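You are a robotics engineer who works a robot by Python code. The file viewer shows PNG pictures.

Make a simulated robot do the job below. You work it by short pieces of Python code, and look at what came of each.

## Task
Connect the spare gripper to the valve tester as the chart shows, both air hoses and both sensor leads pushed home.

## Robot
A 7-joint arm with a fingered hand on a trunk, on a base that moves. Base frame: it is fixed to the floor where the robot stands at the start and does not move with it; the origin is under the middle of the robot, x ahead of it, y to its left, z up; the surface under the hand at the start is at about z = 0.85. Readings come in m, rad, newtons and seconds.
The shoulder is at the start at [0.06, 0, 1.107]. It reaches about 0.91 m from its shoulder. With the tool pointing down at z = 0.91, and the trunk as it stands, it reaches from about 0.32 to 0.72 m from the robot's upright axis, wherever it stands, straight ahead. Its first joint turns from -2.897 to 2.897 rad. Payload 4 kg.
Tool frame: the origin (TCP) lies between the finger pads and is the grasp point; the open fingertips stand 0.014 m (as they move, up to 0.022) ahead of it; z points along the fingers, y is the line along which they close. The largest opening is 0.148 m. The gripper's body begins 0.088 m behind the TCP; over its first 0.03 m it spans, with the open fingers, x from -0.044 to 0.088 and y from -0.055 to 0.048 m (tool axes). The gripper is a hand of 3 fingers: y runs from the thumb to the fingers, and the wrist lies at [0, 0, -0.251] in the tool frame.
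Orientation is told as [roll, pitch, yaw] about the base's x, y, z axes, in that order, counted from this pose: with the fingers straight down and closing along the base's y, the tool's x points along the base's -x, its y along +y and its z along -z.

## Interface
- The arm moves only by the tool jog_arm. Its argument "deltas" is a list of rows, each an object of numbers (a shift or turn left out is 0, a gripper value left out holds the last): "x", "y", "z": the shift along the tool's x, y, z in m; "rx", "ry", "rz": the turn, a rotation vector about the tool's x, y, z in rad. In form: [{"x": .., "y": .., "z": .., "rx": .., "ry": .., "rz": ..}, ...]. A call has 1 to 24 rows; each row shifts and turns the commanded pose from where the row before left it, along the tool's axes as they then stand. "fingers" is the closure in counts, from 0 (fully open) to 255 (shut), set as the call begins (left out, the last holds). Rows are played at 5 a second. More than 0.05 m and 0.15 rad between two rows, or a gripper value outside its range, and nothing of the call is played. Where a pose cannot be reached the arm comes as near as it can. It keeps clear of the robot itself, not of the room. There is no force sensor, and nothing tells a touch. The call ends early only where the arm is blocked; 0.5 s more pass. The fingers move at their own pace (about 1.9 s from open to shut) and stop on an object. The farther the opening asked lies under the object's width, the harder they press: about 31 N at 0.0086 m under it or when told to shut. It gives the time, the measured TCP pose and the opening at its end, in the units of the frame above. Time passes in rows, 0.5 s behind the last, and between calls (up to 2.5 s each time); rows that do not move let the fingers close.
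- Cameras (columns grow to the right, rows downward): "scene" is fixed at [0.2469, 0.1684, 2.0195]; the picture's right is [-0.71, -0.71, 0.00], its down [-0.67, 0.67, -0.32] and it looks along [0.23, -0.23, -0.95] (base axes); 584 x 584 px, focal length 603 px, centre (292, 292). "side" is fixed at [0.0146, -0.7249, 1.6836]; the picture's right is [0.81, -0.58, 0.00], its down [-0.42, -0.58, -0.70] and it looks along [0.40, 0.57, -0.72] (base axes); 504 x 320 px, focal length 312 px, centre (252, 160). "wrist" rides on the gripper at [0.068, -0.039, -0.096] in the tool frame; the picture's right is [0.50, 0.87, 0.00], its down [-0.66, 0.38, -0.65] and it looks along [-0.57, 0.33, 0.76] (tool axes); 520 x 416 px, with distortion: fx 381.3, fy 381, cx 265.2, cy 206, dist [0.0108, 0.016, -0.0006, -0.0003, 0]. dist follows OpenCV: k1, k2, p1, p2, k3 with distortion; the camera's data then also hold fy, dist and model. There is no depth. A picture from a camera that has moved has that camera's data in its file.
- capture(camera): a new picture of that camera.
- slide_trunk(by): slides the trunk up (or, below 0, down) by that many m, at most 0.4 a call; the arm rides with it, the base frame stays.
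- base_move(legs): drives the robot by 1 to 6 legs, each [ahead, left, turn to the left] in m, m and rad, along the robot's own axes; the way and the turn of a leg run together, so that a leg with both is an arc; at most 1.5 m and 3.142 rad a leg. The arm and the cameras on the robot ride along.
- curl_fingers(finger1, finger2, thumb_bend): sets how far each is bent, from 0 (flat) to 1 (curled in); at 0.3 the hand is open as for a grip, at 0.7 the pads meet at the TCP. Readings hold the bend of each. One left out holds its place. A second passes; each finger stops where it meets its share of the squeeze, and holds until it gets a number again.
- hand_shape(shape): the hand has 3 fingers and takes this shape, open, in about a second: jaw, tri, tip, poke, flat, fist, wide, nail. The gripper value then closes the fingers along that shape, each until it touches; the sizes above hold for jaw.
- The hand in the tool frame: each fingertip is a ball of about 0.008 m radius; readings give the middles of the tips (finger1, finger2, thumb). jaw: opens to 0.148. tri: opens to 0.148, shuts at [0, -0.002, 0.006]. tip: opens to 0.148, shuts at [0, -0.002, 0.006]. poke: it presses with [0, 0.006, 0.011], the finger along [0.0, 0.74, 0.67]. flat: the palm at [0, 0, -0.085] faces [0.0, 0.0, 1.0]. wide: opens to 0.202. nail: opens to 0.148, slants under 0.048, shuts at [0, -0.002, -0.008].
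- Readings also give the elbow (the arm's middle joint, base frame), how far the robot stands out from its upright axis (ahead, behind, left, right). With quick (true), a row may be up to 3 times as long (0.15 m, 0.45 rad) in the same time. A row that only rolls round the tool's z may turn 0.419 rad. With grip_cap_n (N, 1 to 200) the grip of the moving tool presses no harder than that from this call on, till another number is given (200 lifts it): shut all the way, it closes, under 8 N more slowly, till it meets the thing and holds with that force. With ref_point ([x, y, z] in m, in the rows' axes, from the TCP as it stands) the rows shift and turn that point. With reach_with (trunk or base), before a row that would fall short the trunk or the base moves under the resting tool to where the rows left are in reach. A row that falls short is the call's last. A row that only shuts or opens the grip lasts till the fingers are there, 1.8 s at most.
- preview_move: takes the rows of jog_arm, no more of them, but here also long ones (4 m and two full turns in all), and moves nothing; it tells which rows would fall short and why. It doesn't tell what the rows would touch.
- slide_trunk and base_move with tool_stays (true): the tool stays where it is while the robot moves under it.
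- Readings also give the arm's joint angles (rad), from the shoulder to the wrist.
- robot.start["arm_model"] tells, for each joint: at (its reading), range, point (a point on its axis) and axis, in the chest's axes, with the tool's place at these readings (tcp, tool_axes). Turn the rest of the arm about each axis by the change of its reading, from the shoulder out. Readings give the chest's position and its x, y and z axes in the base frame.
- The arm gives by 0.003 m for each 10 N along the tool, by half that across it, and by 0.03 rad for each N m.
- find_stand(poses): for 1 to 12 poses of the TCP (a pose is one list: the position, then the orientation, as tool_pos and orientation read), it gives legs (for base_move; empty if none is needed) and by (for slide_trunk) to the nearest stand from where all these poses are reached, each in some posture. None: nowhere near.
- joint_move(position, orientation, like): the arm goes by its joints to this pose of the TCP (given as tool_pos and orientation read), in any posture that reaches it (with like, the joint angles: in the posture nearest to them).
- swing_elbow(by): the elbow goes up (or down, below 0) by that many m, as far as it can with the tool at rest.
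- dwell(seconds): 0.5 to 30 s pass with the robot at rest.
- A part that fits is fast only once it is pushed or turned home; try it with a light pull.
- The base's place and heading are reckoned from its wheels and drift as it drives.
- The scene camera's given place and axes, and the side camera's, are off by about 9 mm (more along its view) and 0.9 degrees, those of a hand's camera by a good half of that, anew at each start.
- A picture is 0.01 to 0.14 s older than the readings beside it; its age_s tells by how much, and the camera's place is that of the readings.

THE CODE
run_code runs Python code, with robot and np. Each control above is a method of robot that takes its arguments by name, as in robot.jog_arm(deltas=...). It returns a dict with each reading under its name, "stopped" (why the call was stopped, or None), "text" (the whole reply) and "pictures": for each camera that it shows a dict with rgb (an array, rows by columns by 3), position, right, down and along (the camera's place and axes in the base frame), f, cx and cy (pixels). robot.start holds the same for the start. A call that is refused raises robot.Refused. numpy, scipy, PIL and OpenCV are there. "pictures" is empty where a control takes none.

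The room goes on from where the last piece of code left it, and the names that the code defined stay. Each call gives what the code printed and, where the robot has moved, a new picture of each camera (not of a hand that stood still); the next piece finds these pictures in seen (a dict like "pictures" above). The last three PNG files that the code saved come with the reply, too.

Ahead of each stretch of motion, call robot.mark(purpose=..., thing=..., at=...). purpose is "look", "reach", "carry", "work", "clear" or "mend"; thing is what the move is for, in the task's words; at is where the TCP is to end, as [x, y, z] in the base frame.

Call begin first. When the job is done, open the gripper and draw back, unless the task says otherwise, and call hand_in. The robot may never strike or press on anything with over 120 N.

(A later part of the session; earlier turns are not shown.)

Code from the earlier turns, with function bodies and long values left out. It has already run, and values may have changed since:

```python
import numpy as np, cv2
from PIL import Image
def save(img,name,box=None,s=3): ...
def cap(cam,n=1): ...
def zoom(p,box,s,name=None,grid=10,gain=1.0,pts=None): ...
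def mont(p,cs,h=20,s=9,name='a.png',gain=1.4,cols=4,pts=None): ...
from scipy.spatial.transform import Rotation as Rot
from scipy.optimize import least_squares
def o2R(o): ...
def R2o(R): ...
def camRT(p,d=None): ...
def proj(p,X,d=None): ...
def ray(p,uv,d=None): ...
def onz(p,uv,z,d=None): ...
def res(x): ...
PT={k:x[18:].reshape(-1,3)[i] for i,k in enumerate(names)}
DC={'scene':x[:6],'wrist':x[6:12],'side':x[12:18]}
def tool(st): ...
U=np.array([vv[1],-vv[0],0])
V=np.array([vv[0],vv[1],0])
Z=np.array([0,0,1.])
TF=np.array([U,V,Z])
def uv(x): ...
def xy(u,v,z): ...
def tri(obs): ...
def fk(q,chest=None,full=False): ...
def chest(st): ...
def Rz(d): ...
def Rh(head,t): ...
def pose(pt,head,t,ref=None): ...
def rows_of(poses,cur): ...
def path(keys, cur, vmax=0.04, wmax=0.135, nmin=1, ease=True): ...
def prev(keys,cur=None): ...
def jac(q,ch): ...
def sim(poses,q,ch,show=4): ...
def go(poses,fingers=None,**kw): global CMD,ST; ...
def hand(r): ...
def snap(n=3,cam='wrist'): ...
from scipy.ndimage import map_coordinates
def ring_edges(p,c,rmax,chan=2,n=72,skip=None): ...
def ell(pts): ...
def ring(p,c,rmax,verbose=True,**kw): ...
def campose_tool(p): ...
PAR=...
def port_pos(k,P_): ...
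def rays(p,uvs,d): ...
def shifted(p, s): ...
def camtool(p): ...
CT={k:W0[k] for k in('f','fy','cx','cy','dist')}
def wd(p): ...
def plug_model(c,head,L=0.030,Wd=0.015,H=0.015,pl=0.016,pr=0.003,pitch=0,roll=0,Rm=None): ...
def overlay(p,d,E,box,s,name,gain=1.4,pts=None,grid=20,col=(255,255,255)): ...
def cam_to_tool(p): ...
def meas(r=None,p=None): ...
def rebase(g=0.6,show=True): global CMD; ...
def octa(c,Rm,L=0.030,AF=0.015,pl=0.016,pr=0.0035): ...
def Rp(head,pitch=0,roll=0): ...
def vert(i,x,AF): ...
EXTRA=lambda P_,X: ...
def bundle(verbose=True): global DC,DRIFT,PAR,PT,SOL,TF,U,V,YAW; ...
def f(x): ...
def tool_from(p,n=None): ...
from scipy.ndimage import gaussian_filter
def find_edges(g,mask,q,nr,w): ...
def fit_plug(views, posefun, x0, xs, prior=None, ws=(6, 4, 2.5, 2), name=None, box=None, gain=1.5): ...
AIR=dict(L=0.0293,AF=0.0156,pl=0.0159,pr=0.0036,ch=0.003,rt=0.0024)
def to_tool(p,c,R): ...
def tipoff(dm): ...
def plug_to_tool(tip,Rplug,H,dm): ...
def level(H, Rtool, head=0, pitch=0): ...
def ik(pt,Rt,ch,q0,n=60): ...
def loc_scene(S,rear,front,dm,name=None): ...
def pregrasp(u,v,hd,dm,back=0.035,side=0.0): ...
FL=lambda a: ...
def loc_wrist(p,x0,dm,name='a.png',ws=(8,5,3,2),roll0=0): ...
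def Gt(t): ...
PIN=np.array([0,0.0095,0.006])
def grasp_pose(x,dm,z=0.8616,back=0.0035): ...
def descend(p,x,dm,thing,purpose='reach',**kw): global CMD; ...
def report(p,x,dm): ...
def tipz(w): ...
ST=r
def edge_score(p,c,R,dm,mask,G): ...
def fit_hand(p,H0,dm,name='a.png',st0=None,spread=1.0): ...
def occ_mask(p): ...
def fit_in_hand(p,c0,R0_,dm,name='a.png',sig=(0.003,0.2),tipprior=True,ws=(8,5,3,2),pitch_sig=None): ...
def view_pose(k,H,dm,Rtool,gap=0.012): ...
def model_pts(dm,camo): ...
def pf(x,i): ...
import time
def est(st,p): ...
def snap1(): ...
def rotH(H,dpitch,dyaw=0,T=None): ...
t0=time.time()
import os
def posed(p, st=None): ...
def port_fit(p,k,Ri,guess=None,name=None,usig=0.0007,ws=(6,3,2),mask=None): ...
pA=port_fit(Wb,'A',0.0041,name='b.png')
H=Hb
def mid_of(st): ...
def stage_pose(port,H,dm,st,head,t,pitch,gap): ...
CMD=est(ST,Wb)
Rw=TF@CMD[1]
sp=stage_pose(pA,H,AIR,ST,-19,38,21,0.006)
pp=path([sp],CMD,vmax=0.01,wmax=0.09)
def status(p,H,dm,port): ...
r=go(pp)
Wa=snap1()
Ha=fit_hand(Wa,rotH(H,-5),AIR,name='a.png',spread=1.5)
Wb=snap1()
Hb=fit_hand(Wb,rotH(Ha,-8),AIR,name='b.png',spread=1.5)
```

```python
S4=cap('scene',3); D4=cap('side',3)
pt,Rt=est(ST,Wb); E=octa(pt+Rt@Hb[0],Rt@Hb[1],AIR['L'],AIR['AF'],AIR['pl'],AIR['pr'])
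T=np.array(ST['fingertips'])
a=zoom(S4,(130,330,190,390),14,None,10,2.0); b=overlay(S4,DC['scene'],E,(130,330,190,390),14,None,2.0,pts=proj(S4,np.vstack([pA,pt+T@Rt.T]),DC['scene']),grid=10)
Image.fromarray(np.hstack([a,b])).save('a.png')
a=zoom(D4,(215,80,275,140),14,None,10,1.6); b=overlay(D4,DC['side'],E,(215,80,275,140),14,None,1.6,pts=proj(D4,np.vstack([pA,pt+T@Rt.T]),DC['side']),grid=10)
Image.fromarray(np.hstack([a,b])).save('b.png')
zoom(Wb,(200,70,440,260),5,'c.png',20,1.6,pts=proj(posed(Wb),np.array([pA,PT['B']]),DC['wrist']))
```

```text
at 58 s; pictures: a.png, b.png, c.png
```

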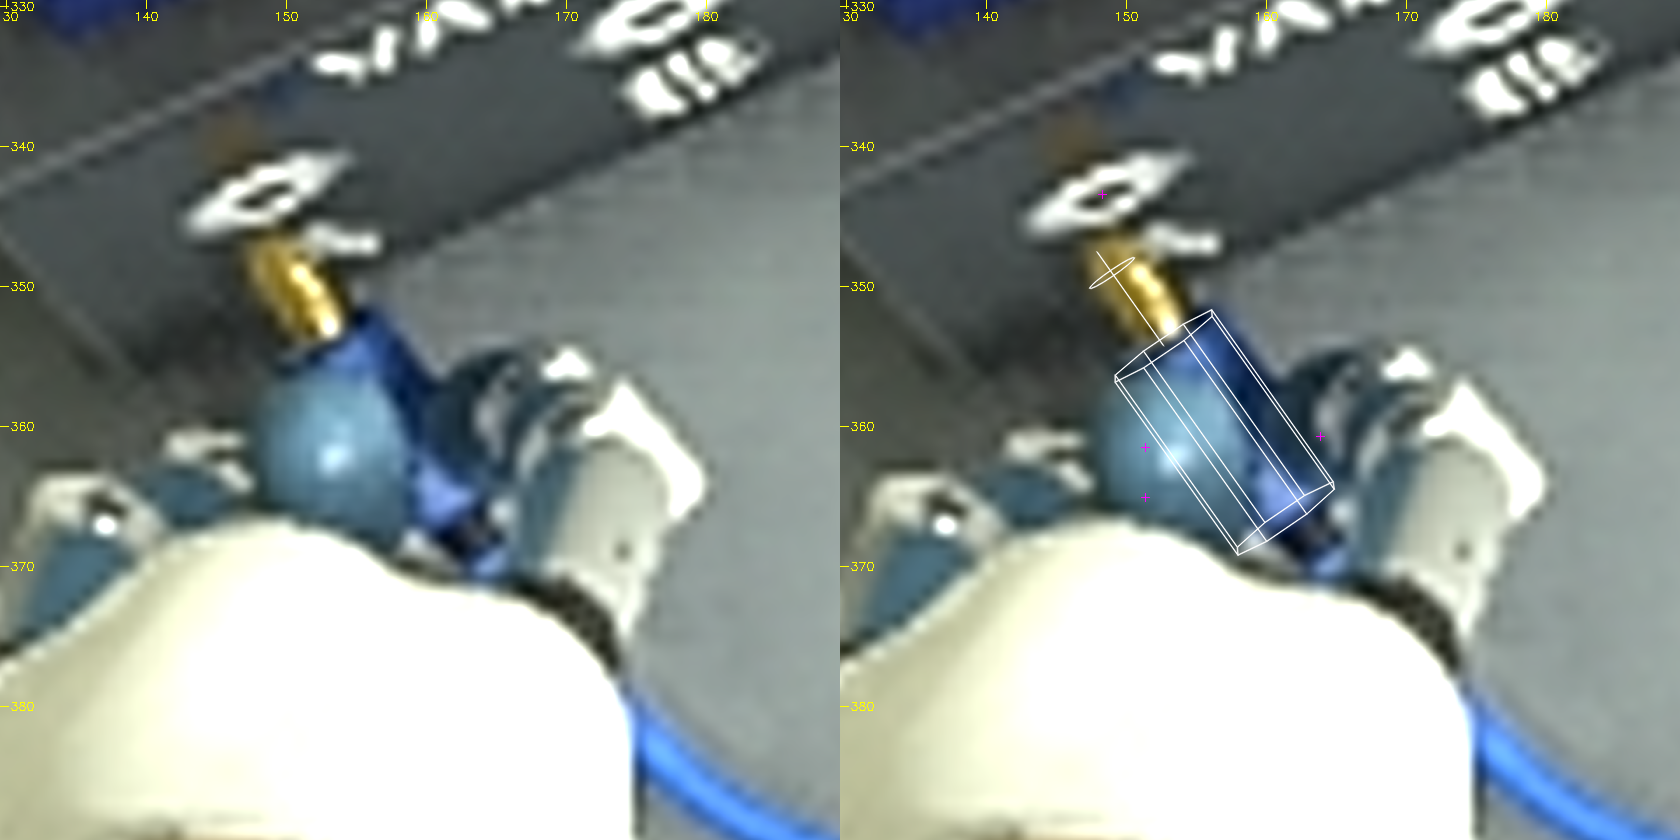

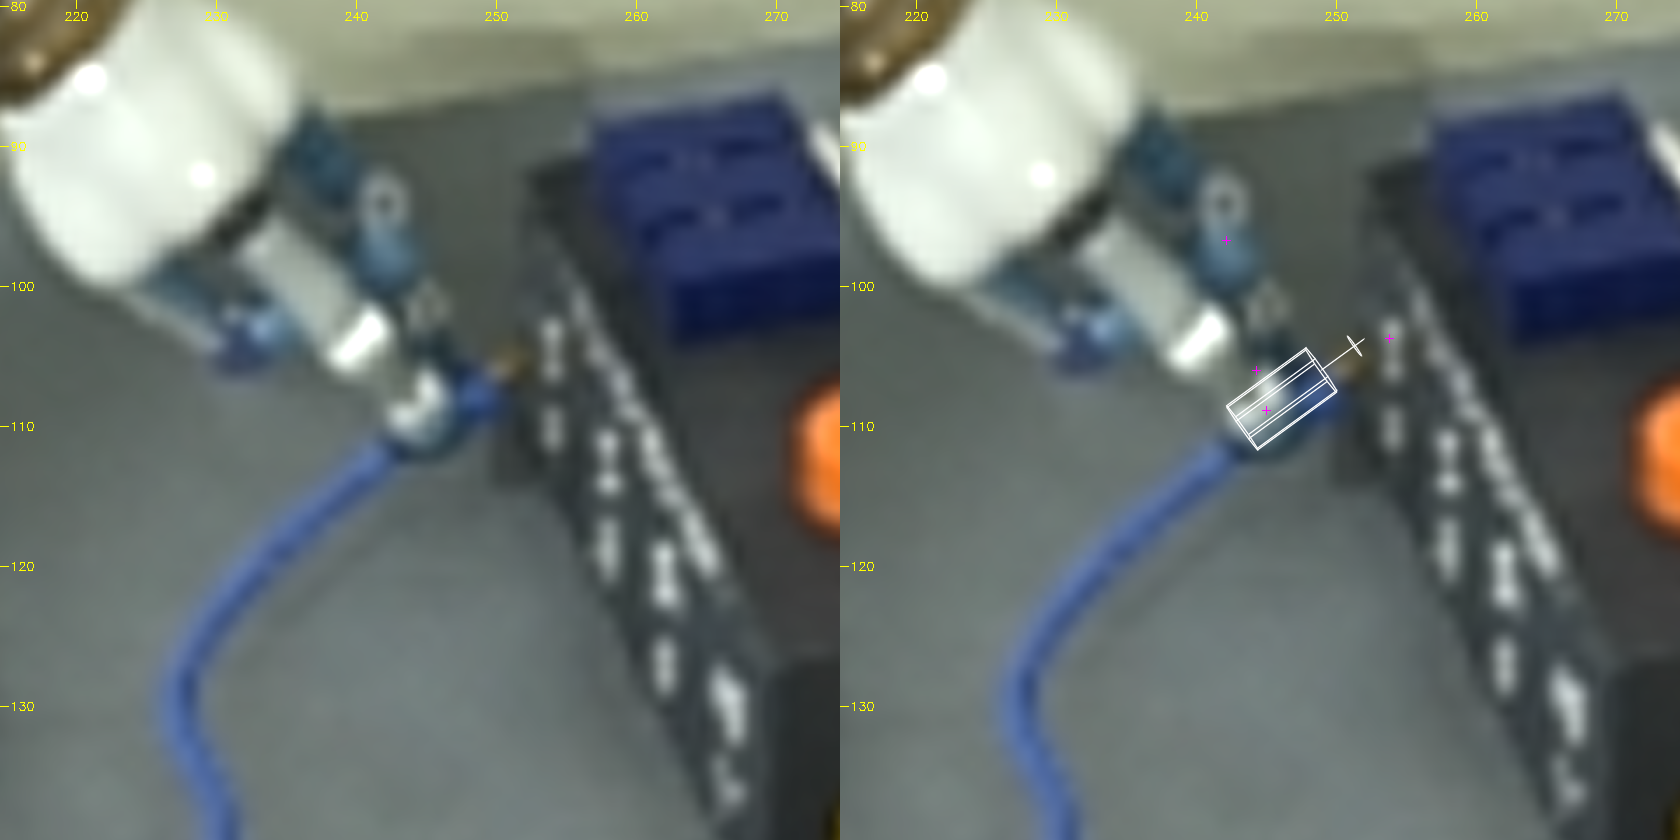

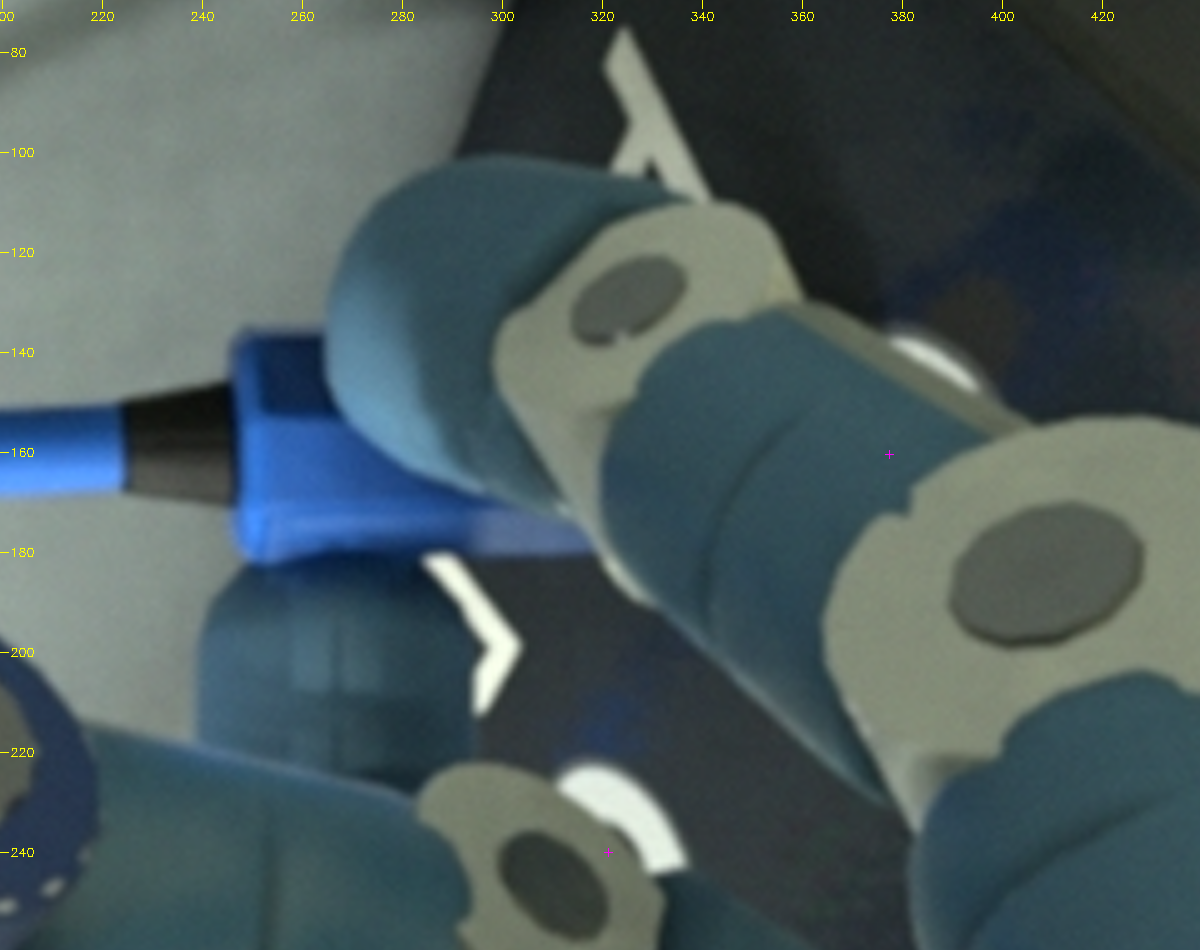

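```python
CMD=est(ST,Wb); H=Hb
k1=(CMD[0]+TF.T@np.array([0.003,-0.0028,0.0028]),CMD[1]); k2=(k1[0]+0.003*U,CMD[1]); k3=(k2[0]+0.003*U,CMD[1])
robot.mark(purpose='work',thing='blue air hose plug into tester port A',at=FL(k3[0]))
r=go([k1,k2,k3]); hand(r)
def look(H,dm,port,st0=None,spread=1.0):
    W=snap1(); H=fit_hand(W,H,dm,name='b.png',st0=st0,spread=spread); status(W,H,dm,port)
    S=cap('scene',2); pt,Rt=est(ST,W); E=octa(pt+Rt@H[0],Rt@H[1],dm['L'],dm['AF'],dm['pl'],dm['pr']); q=proj(S,port,DC['scene']); bx=(int(q[0])-22,int(q[1])-12,int(q[0])+28,int(q[1])+38)
    Image.fromarray(np.hstack([zoom(S,bx,14,None,10,1.8),overlay(S,DC['scene'],E,bx,14,None,1.8,pts=[q],grid=10)])).save('a.png')
    return W,H
Wc,Hc=look(H,AIR,pA,Wb['st'])
```

```text
t 58.8 stopped None tcp [0.5229 0.3427 0.9017] err mm [ 0.6 -1.2 -0.9] rot [-0.0009  0.0019 -0.0001] q [-0.983, 0.485, -0.66, 1.419, -0.335, 1.021, 1.223]
width 0.041 bend [0.69, 0.69, 1.0] tips [[0.0073, 0.0009, 0.0075], [-0.0082, 0.0049, 0.0067], [0.0, 0.0268, -0.0403]]
scores [np.float64(1.97), np.float64(1.96), np.float64(1.85), np.float64(1.8), np.float64(1.75), np.float64(1.69)]
rms 0.80 46 world centre [0.536  0.3409 0.896 ] head 17.9 pitch 25.4 tips in plug frame mm [[-2.6, 7.4, 4.0], [-7.8, -7.7, 4.8]] pin tip in tool mm [19.  32.1 15.3]
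tip - port mm (u,v,z) [1.1 6.  4. ] plug head 18.0 pitch 25.4 hand head -19.1 tilt 37.8
at 59 s; pictures: scene, wrist, side, b.png, a.png
```

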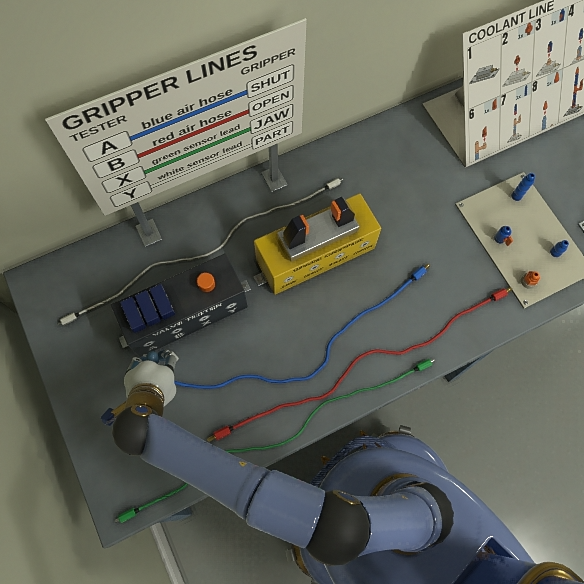

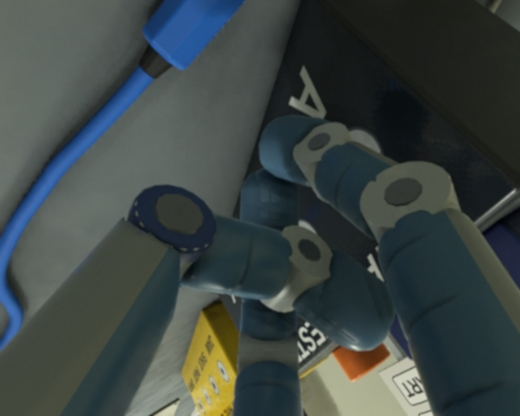

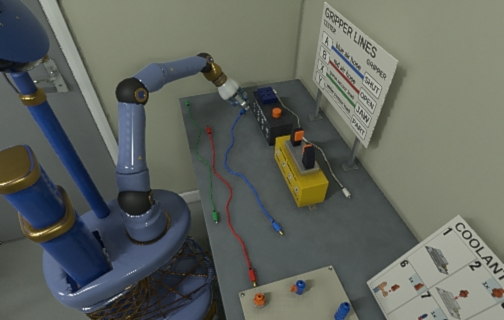

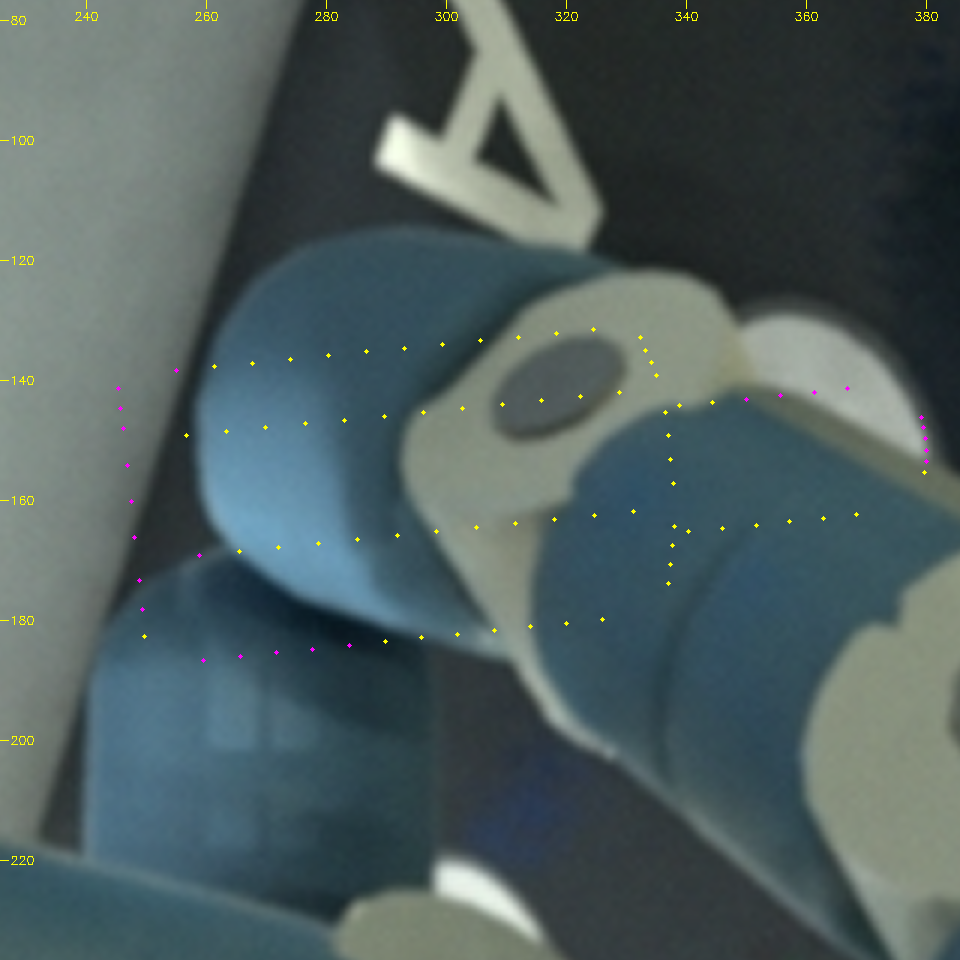

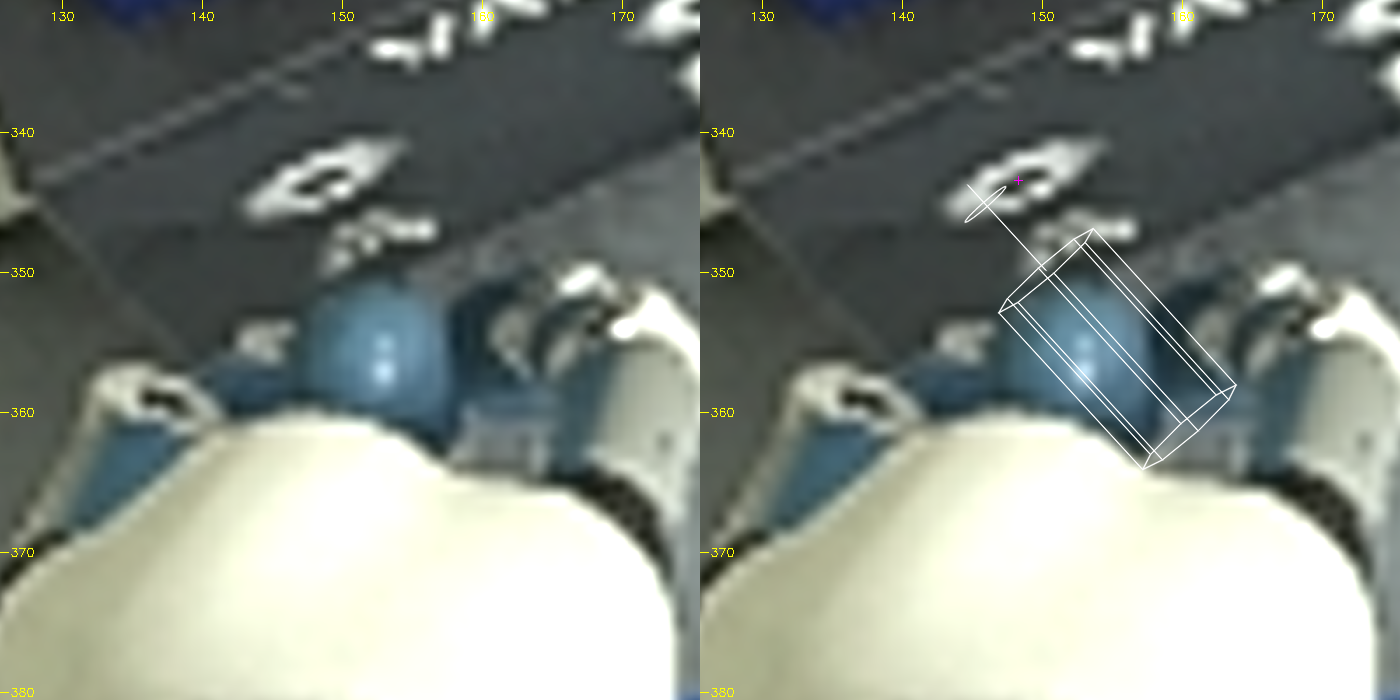

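```python
S5=cap('scene',3)
xR=loc_scene(S5,(414,276.5),(425.5,268),AIR,'a.png')
TT=22
def hover(x,dm,up=0.045,back=0.010):
    g=grasp_pose(x,dm); return (g[0]+up*Z-Rp(x[2])[:,0]*back,g[1])
CMD=est(ST,Wc); hv=hover(xR,AIR)
k1=(CMD[0]-0.04*U+0.03*Z-0.02*V,Rh(-25,34))
pp=path([k1,pose(xy(0.46,0.0,0.95),-55,27),hv],CMD,vmax=0.045,wmax=0.12); print(len(pp)); q=sim(pp,ST['joint angles'],chest(ST),5); print(prev(pp))
```

```text
picked [ 0.4686 -0.2179] -79.5 fit [  0.468   -0.2141 -78.4654] sd [0.0003 0.0003 1.1428] 0.5570739079368082 87
16
0 [-1.01  0.45 -0.67  1.42 -0.33  1.09  1.25] d 0.548 elbow [0.12 0.18 1.15] err 0.0000
5 [-1.12  0.09 -0.8   1.7  -0.47  1.28  1.47] d 0.491 elbow [0.09 0.07 1.19] err 0.0000
10 [-0.93 -0.11 -1.05  1.8  -0.55  1.29  1.38] d 0.467 elbow [ 0.08 -0.01  1.19] err 0.0000
15 [-0.39  0.32 -1.25  1.68  0.01  1.11  0.89] d 0.494 elbow [0.17 0.07 1.17] err 0.0000
every row is in reach
fingertips at the last pose, as now bent (base frame): [[0.383, -0.334, 0.904], [0.368, -0.335, 0.906], [0.376, -0.339, 0.959]]
at 59 s; pictures: scene, wrist, side, a.png
```

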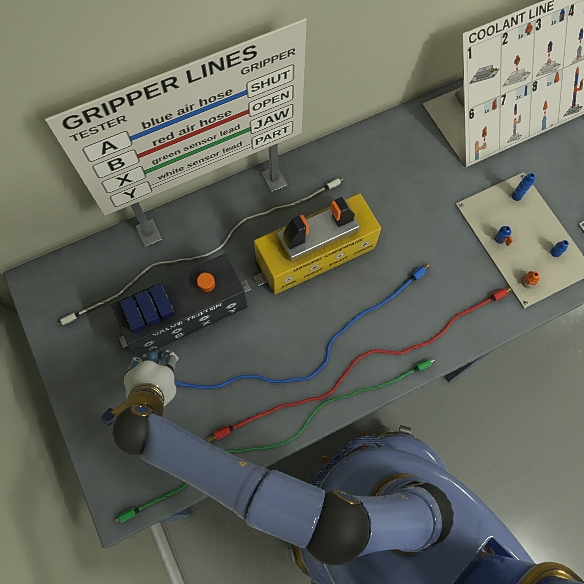

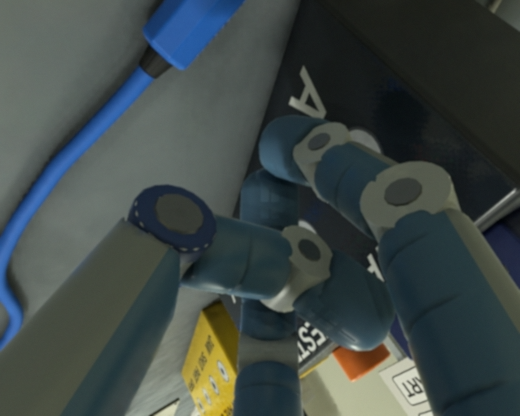

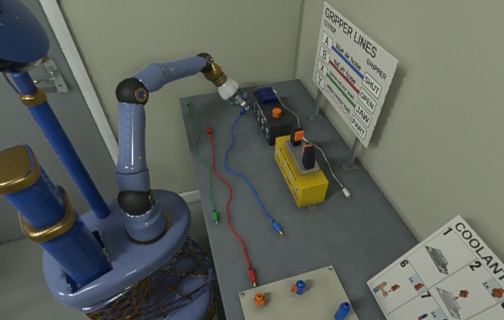

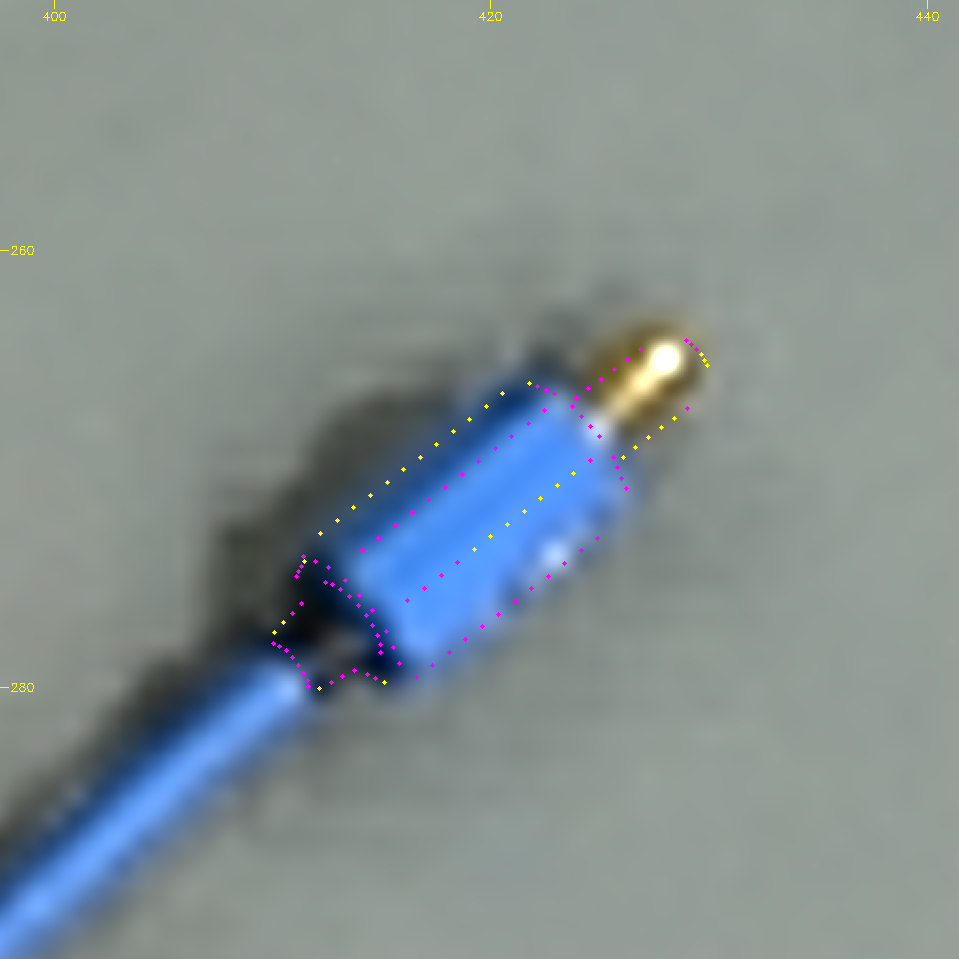

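```python
robot.mark(purpose='reach',thing='blue air hose, right plug',at=FL(grasp_pose(xR,AIR)[0]))
r=robot.curl_fingers(finger1=0.605,finger2=0.605); ST=r; hand(r)
r=go(pp,grip_cap_n=200); hand(r)
W=snap1(); x=loc_wrist(W,xR,AIR)
```

```text
width 0.0376 bend [0.61, 0.6, 1.0] tips [[0.0211, 0.0135, 0.0055], [-0.0219, 0.0131, 0.0057], [0.0007, 0.0279, -0.0395]]
t 63.9 stopped None tcp [ 0.4627 -0.1892  0.9127] err mm [-0.4  0.9  4.1] rot [-0.0053 -0.0042  0.004 ] q [-0.379, 0.286, -1.208, 1.681, -0.042, 1.112, 0.929]
width 0.0372 bend [0.6, 0.6, 1.0] tips [[0.0226, 0.014, 0.006], [-0.0235, 0.0129, 0.0057], [0.0002, 0.029, -0.039]]
plug [  0.4683  -0.2149 -75.1995   1.3121   1.1042] sd [0.0001 0.0001 0.266  0.5625 0.4459] rms 0.56 118
at 64 s; pictures: scene, wrist, side, a.png
```

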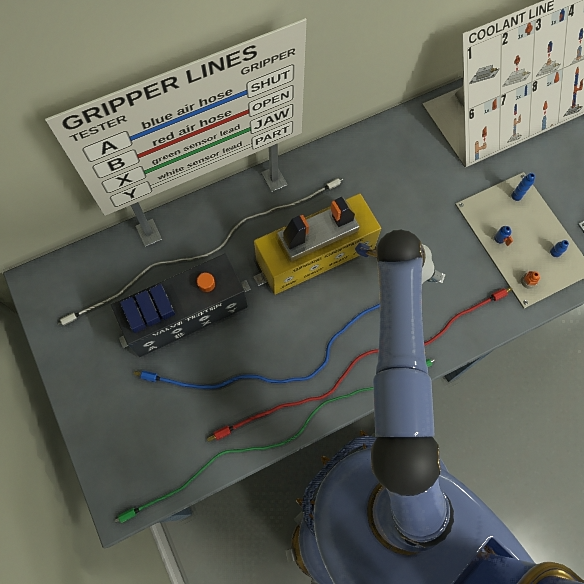

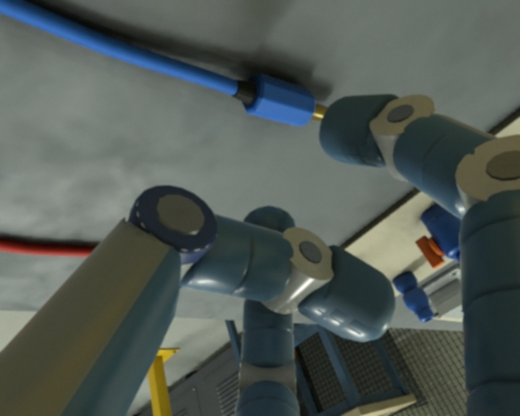

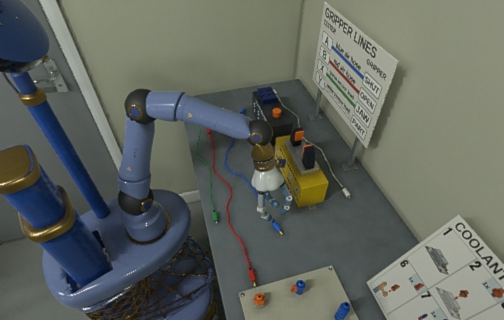

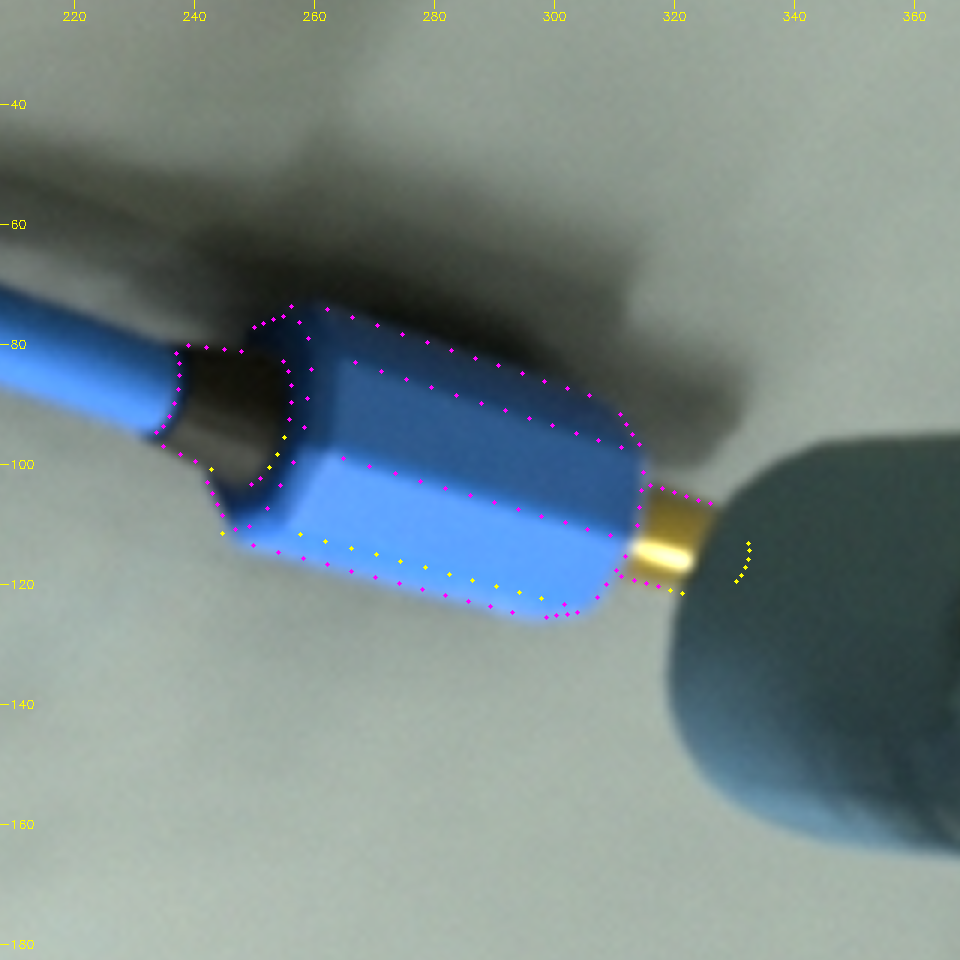

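```python
def loc_wrist(p,x0,dm,name='a.png',ws=(8,5,3,2),roll0=0):
    zc=PAR['zt']+dm['AF']/2
    pf=lambda x,i:(xy(x[0],x[1],zc),Rp(x[2],x[4],x[3]),dm)
    x,sd,rms,n=fit_plug([(p,posed(p),DC['wrist'],occ_mask(p))],pf,list(x0[:3])+[roll0,0],[1e-3,1e-3,1,1,1],prior=lambda x:[(x[3]-roll0)/10,x[4]/1.0],ws=ws,name=name)
    print('plug',x,'rms %.2f'%rms,n); return x
def grasp_pose(x,dm,z=0.8606,back=0.0055):
    Rq=Rp(x[2]); return pose(xy(x[0],x[1],z)-Rq[:,0]*back,x[2],TT)
def descend(p,x,dm,thing,purpose='reach',**kw):
    global CMD
    CMD=est(p['st'],p); g=grasp_pose(x,dm,**kw)
    robot.mark(purpose=purpose,thing=thing,at=FL(g[0]))
    r=go(path([(g[0]+0.015*Z,g[1]),g],CMD,vmax=0.012,wmax=0.06)); hand(r); return g
def report(p,x,dm):
    pt,Rt=est(p['st'],p); T=np.array(p['st']['fingertips'])[:2]; c=xy(x[0],x[1],PAR['zt']+dm['AF']/2)
    m=(pt+Rt@PIN-c)@Rp(x[2]); print('finger1, finger2 in plug frame mm',np.round((pt+T@Rt.T-c)@Rp(x[2])*1e3,1).tolist(),'pinch',np.round(m*1e3,1),'z %.4f'%(pt+Rt@PIN)[2]); return m
x=loc_wrist(W,x,AIR,None,ws=(4,3,2))
g=descend(W,x,AIR,'blue air hose, right plug')
W=snap1(); x=loc_wrist(W,x,AIR); m=report(W,x,AIR)
```

```text
plug [  0.4683  -0.215  -75.2867   1.3748   1.0397] rms 0.55 118
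t 65.4 stopped None tcp [ 0.4639 -0.1999  0.862 ] err mm [-0.1 -0.9 -0.6] rot [ 0.0017  0.0015 -0.0095] q [-0.29, 0.328, -1.143, 1.792, 0.017, 0.951, 0.848]
width 0.0372 bend [0.6, 0.6, 1.0] tips [[0.0226, 0.014, 0.006], [-0.0235, 0.0129, 0.0057], [0.0002, 0.029, -0.039]]
plug [  0.4692  -0.2139 -75.4518   1.867    0.3126] rms 0.68 117
finger1, finger2 in plug frame mm [[0.4, 21.6, 2.2], [-1.0, -24.4, 2.0]] pinch [-3.9 -0.9  0.5] z 0.8595
at 65 s; pictures: scene, wrist, side, a.png
```

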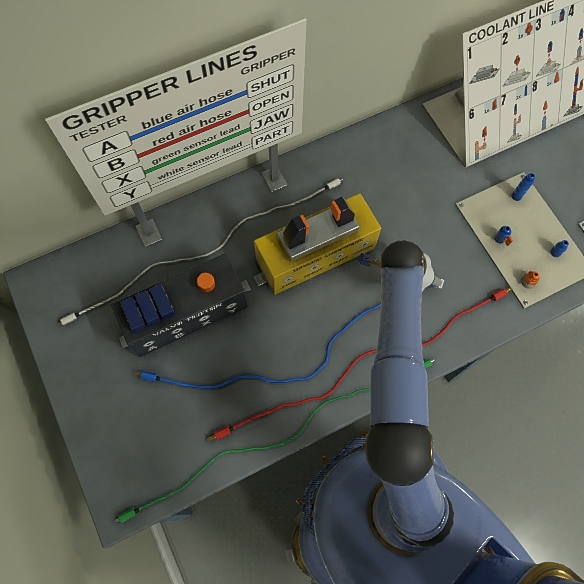

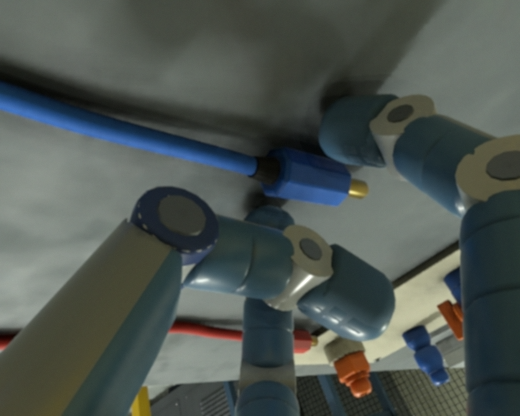

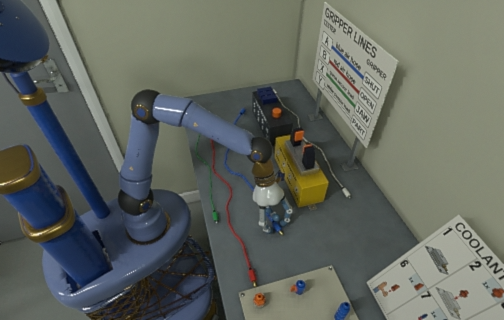

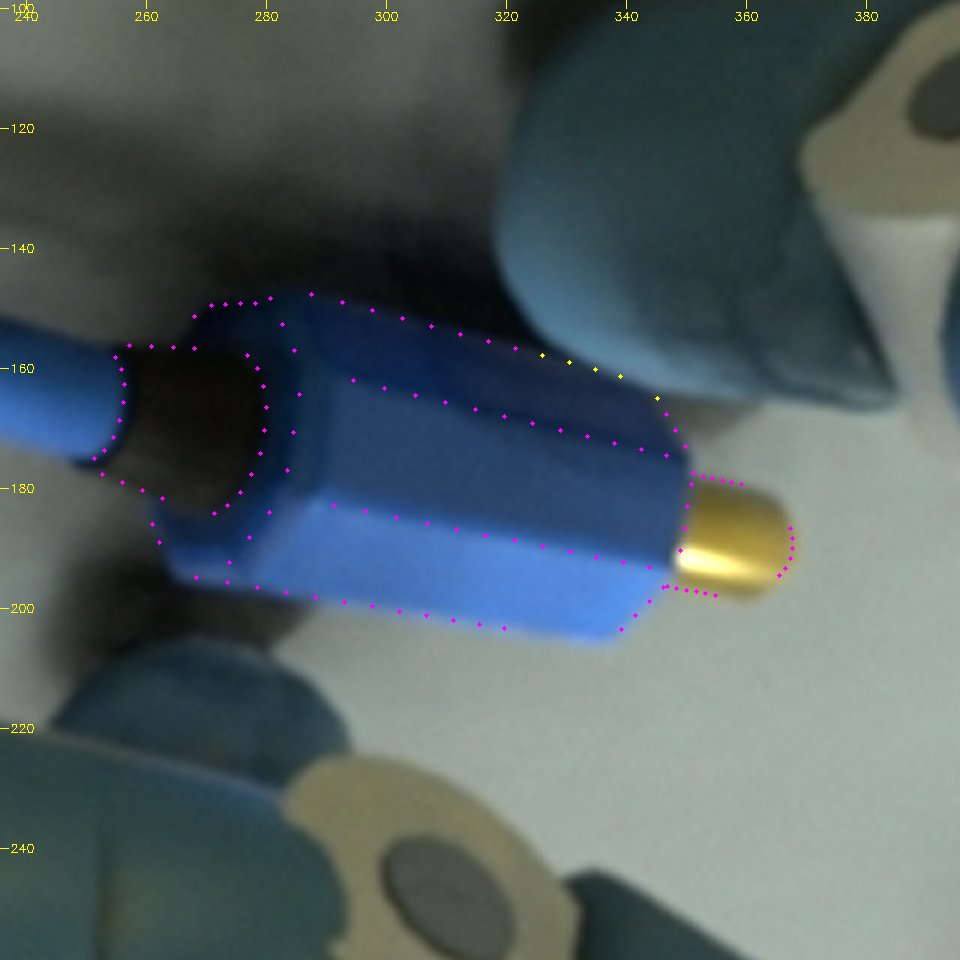

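```python
def trim_and_pinch(W,x,m,dm,want=(-0.0055,0,0.0016),num=0.72,tol=0.0009):
    global CMD,ST
    CMD=est(W['st'],W); d=np.array(want)-m
    if np.abs(d).max()>tol: go([(CMD[0]+Rp(x[2])@d,CMD[1])])
    r=robot.curl_fingers(finger1=num,finger2=num); ST=r; hand(r)
    W2_=snap1(); pt,Rt=est(ST,W2_); c=xy(x[0],x[1],PAR['zt']+dm['AF']/2)
    H=fit_hand(W2_,(Rt.T@(c-pt)+[0,-0.001,0],Rt.T@Rp(x[2])),dm)
    T=np.array(ST['fingertips']); print('tip distance',np.linalg.norm(T[0]-T[1])); return W2_,H
W,H=trim_and_pinch(W,x,m,AIR)
```

```text
t 66.0 stopped None tcp [ 0.4633 -0.1977  0.8628] err mm [-1.7  0.2  0.2] rot [-0.0013  0.0013 -0.0018] q [-0.298, 0.325, -1.148, 1.794, 0.012, 0.955, 0.855]
width 0.0387 bend [0.65, 0.65, 1.0] tips [[0.0139, 0.0074, 0.0098], [-0.0124, 0.0072, 0.0089], [0.0002, 0.029, -0.039]]
scores [np.float64(2.79), np.float64(2.79), np.float64(2.79), np.float64(2.79), np.float64(2.79), np.float64(2.78)]
rms 0.44 92 world centre [ 0.4697 -0.2122  0.859 ] head -75.1 pitch -0.7 tips in plug frame mm [[-2.6, 13.2, -0.7], [-3.5, -13.1, 0.5]] pin tip in tool mm [ 1.1 38.3 22.3]
tip distance 0.02631615473430721
at 67 s; pictures: scene, wrist, side, a.png
```

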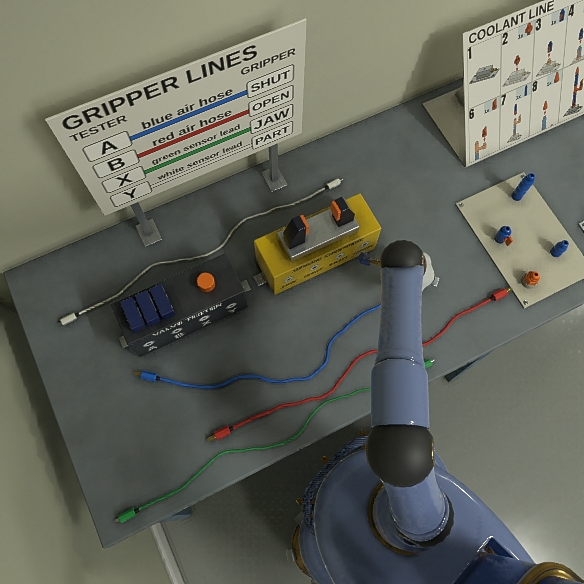

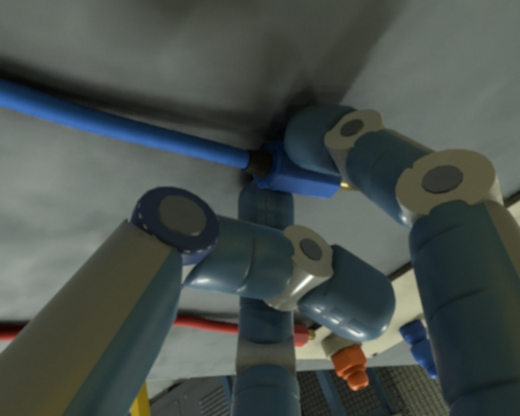

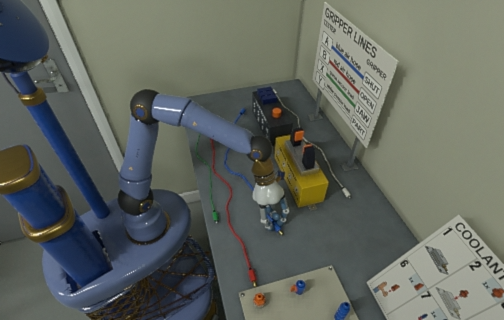

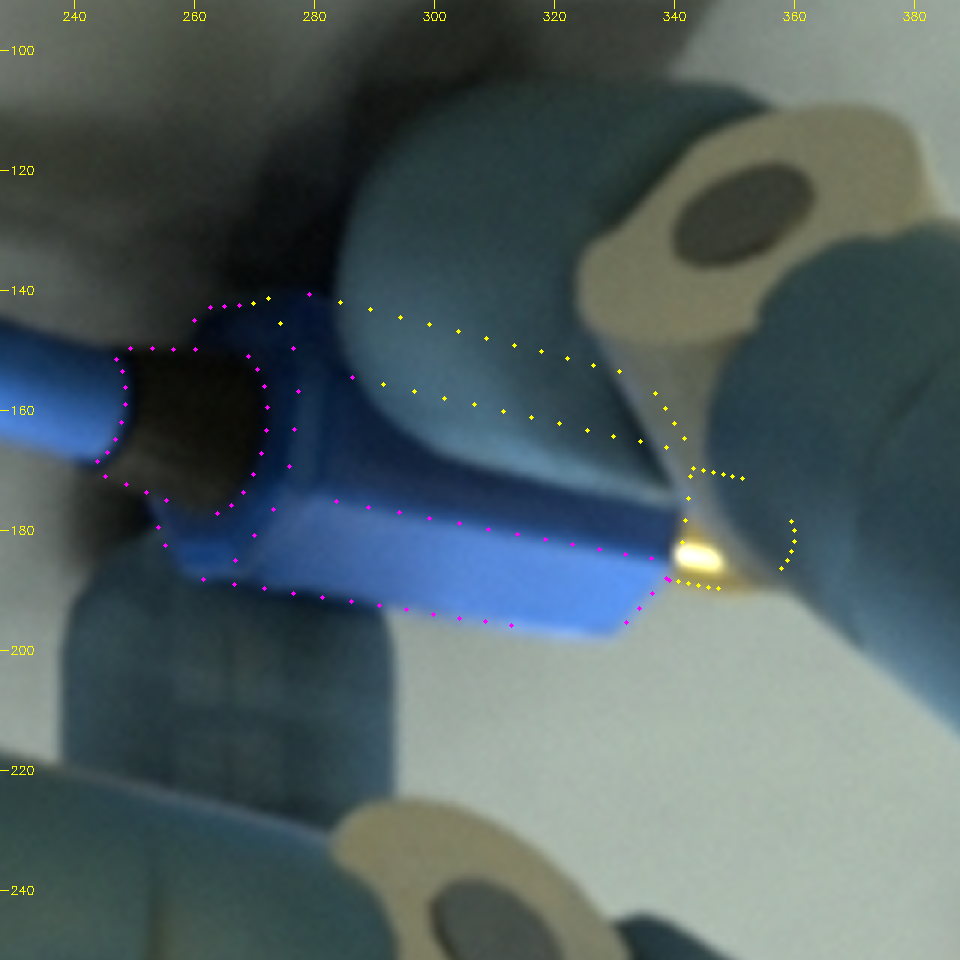

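```python
def view_pose(k,H,dm,Rtool,head=0,pitch=14,gap=0.012,px=(356,222)):
    Rq=level(H,Rtool,head,pitch)
    def mk(a): return plug_to_tool(PT[k]-gap*U+a[0]*V+a[1]*Z,Rq,H,dm)
    def f(a):
        pt,Rt=mk(a); return np.r_[(proj(CT,Rt.T@(PT[k]-pt),DC['wrist'])-px)/4,a/0.01]
    a=least_squares(f,[0.01,-0.005],x_scale=1e-3).x; pt,Rt=mk(a); print('offset',a,proj(CT,Rt.T@(PT[k]-pt),DC['wrist'])); return pt,Rt
CMD=est(ST,W); Rt0=CMD[1]
vp=view_pose('SHUT',H,AIR,Rt0,head=-3)
def plug_pose(u,v,z,head,pitch,H,Rt0):
    R=level(H,Rt0,head,pitch)@H[1].T; return xy(u,v,z)-R@H[0],R
ks=[plug_pose(0.470,-0.208,0.878,-73,5,H,Rt0),plug_pose(0.478,-0.12,0.893,-42,12,H,Rt0),plug_pose(0.492,-0.035,0.893,-12,14,H,Rt0),vp]
pp=path(ks,CMD,vmax=0.02,wmax=0.11); print(len(pp)); q=sim(pp,ST['joint angles'],chest(ST),6); tx=prev(pp); print(tx)
if tx.startswith('every'):
    robot.mark(purpose='carry',thing='blue air hose plug to gripper port SHUT',at=FL(vp[0]))
    st0=ST; r=go(pp); hand(r); W=snap1(); H=fit_hand(W,H,AIR,st0=st0,spread=1.5); pP=port_fit(W,'SHUT',0.0041,name='b.png'); status(W,H,AIR,pP)
```

```text
offset [ 0.0179 -0.0076] [356.7253 220.7232]
14
0 [-0.38  0.3  -1.2   1.81 -0.07  0.93  0.91] d 0.466 elbow [0.16 0.07 1.18] err 0.0000
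6 [-0.81 -0.34 -1.02  2.13 -0.92  0.9   1.23] d 0.385 elbow [ 0.04 -0.08  1.18] err 0.0001
12 [-1.06 -0.48 -1.1   2.16 -0.94  0.75  0.85] d 0.377 elbow [ 0.06 -0.12  1.16] err 0.0000
13 [-1.09 -0.47 -1.13  2.14 -0.93  0.74  0.83] d 0.381 elbow [ 0.07 -0.12  1.16] err 0.0000
every row is in reach
fingertips at the last pose, as now bent (base frame): [[0.495, -0.148, 0.887], [0.485, -0.173, 0.886], [0.48, -0.158, 0.937]]
t 70.2 stopped None tcp [0.5035 0.0062 0.8876] err mm [-2.   1.  -4.9] rot [-0.0002  0.0079  0.0013] q [-1.086, -0.464, -1.126, 2.15, -0.918, 0.731, 0.827]
width 0.0398 bend [0.66, 0.66, 1.0] tips [[0.0144, 0.0029, 0.008], [-0.0129, 0.0037, 0.0086], [0.0002, 0.029, -0.039]]
scores [np.float64(3.06), np.float64(3.06), np.float64(3.06), np.float64(3.06), np.float64(3.06), np.float64(2.9)]
rms 0.56 92 world centre [0.5148 0.005  0.8838] head -2.8 pitch 12.2 tips in plug frame mm [[-4.0, 13.7, 0.6], [-3.3, -13.6, 1.1]] pin tip in tool mm [ 1.1 34.1 23.1]
port SHUT [ 0.5615 -0.0149  0.9059] shift mm [-0.  -0.4  0.7] rms 0.23 90
tip - port mm (u,v,z) [-16.6  19.2 -16.7] plug head -2.9 pitch 12.2 hand head -3.7 tilt 36.4
at 70 s; pictures: scene, wrist, side, a.png, b.png
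```

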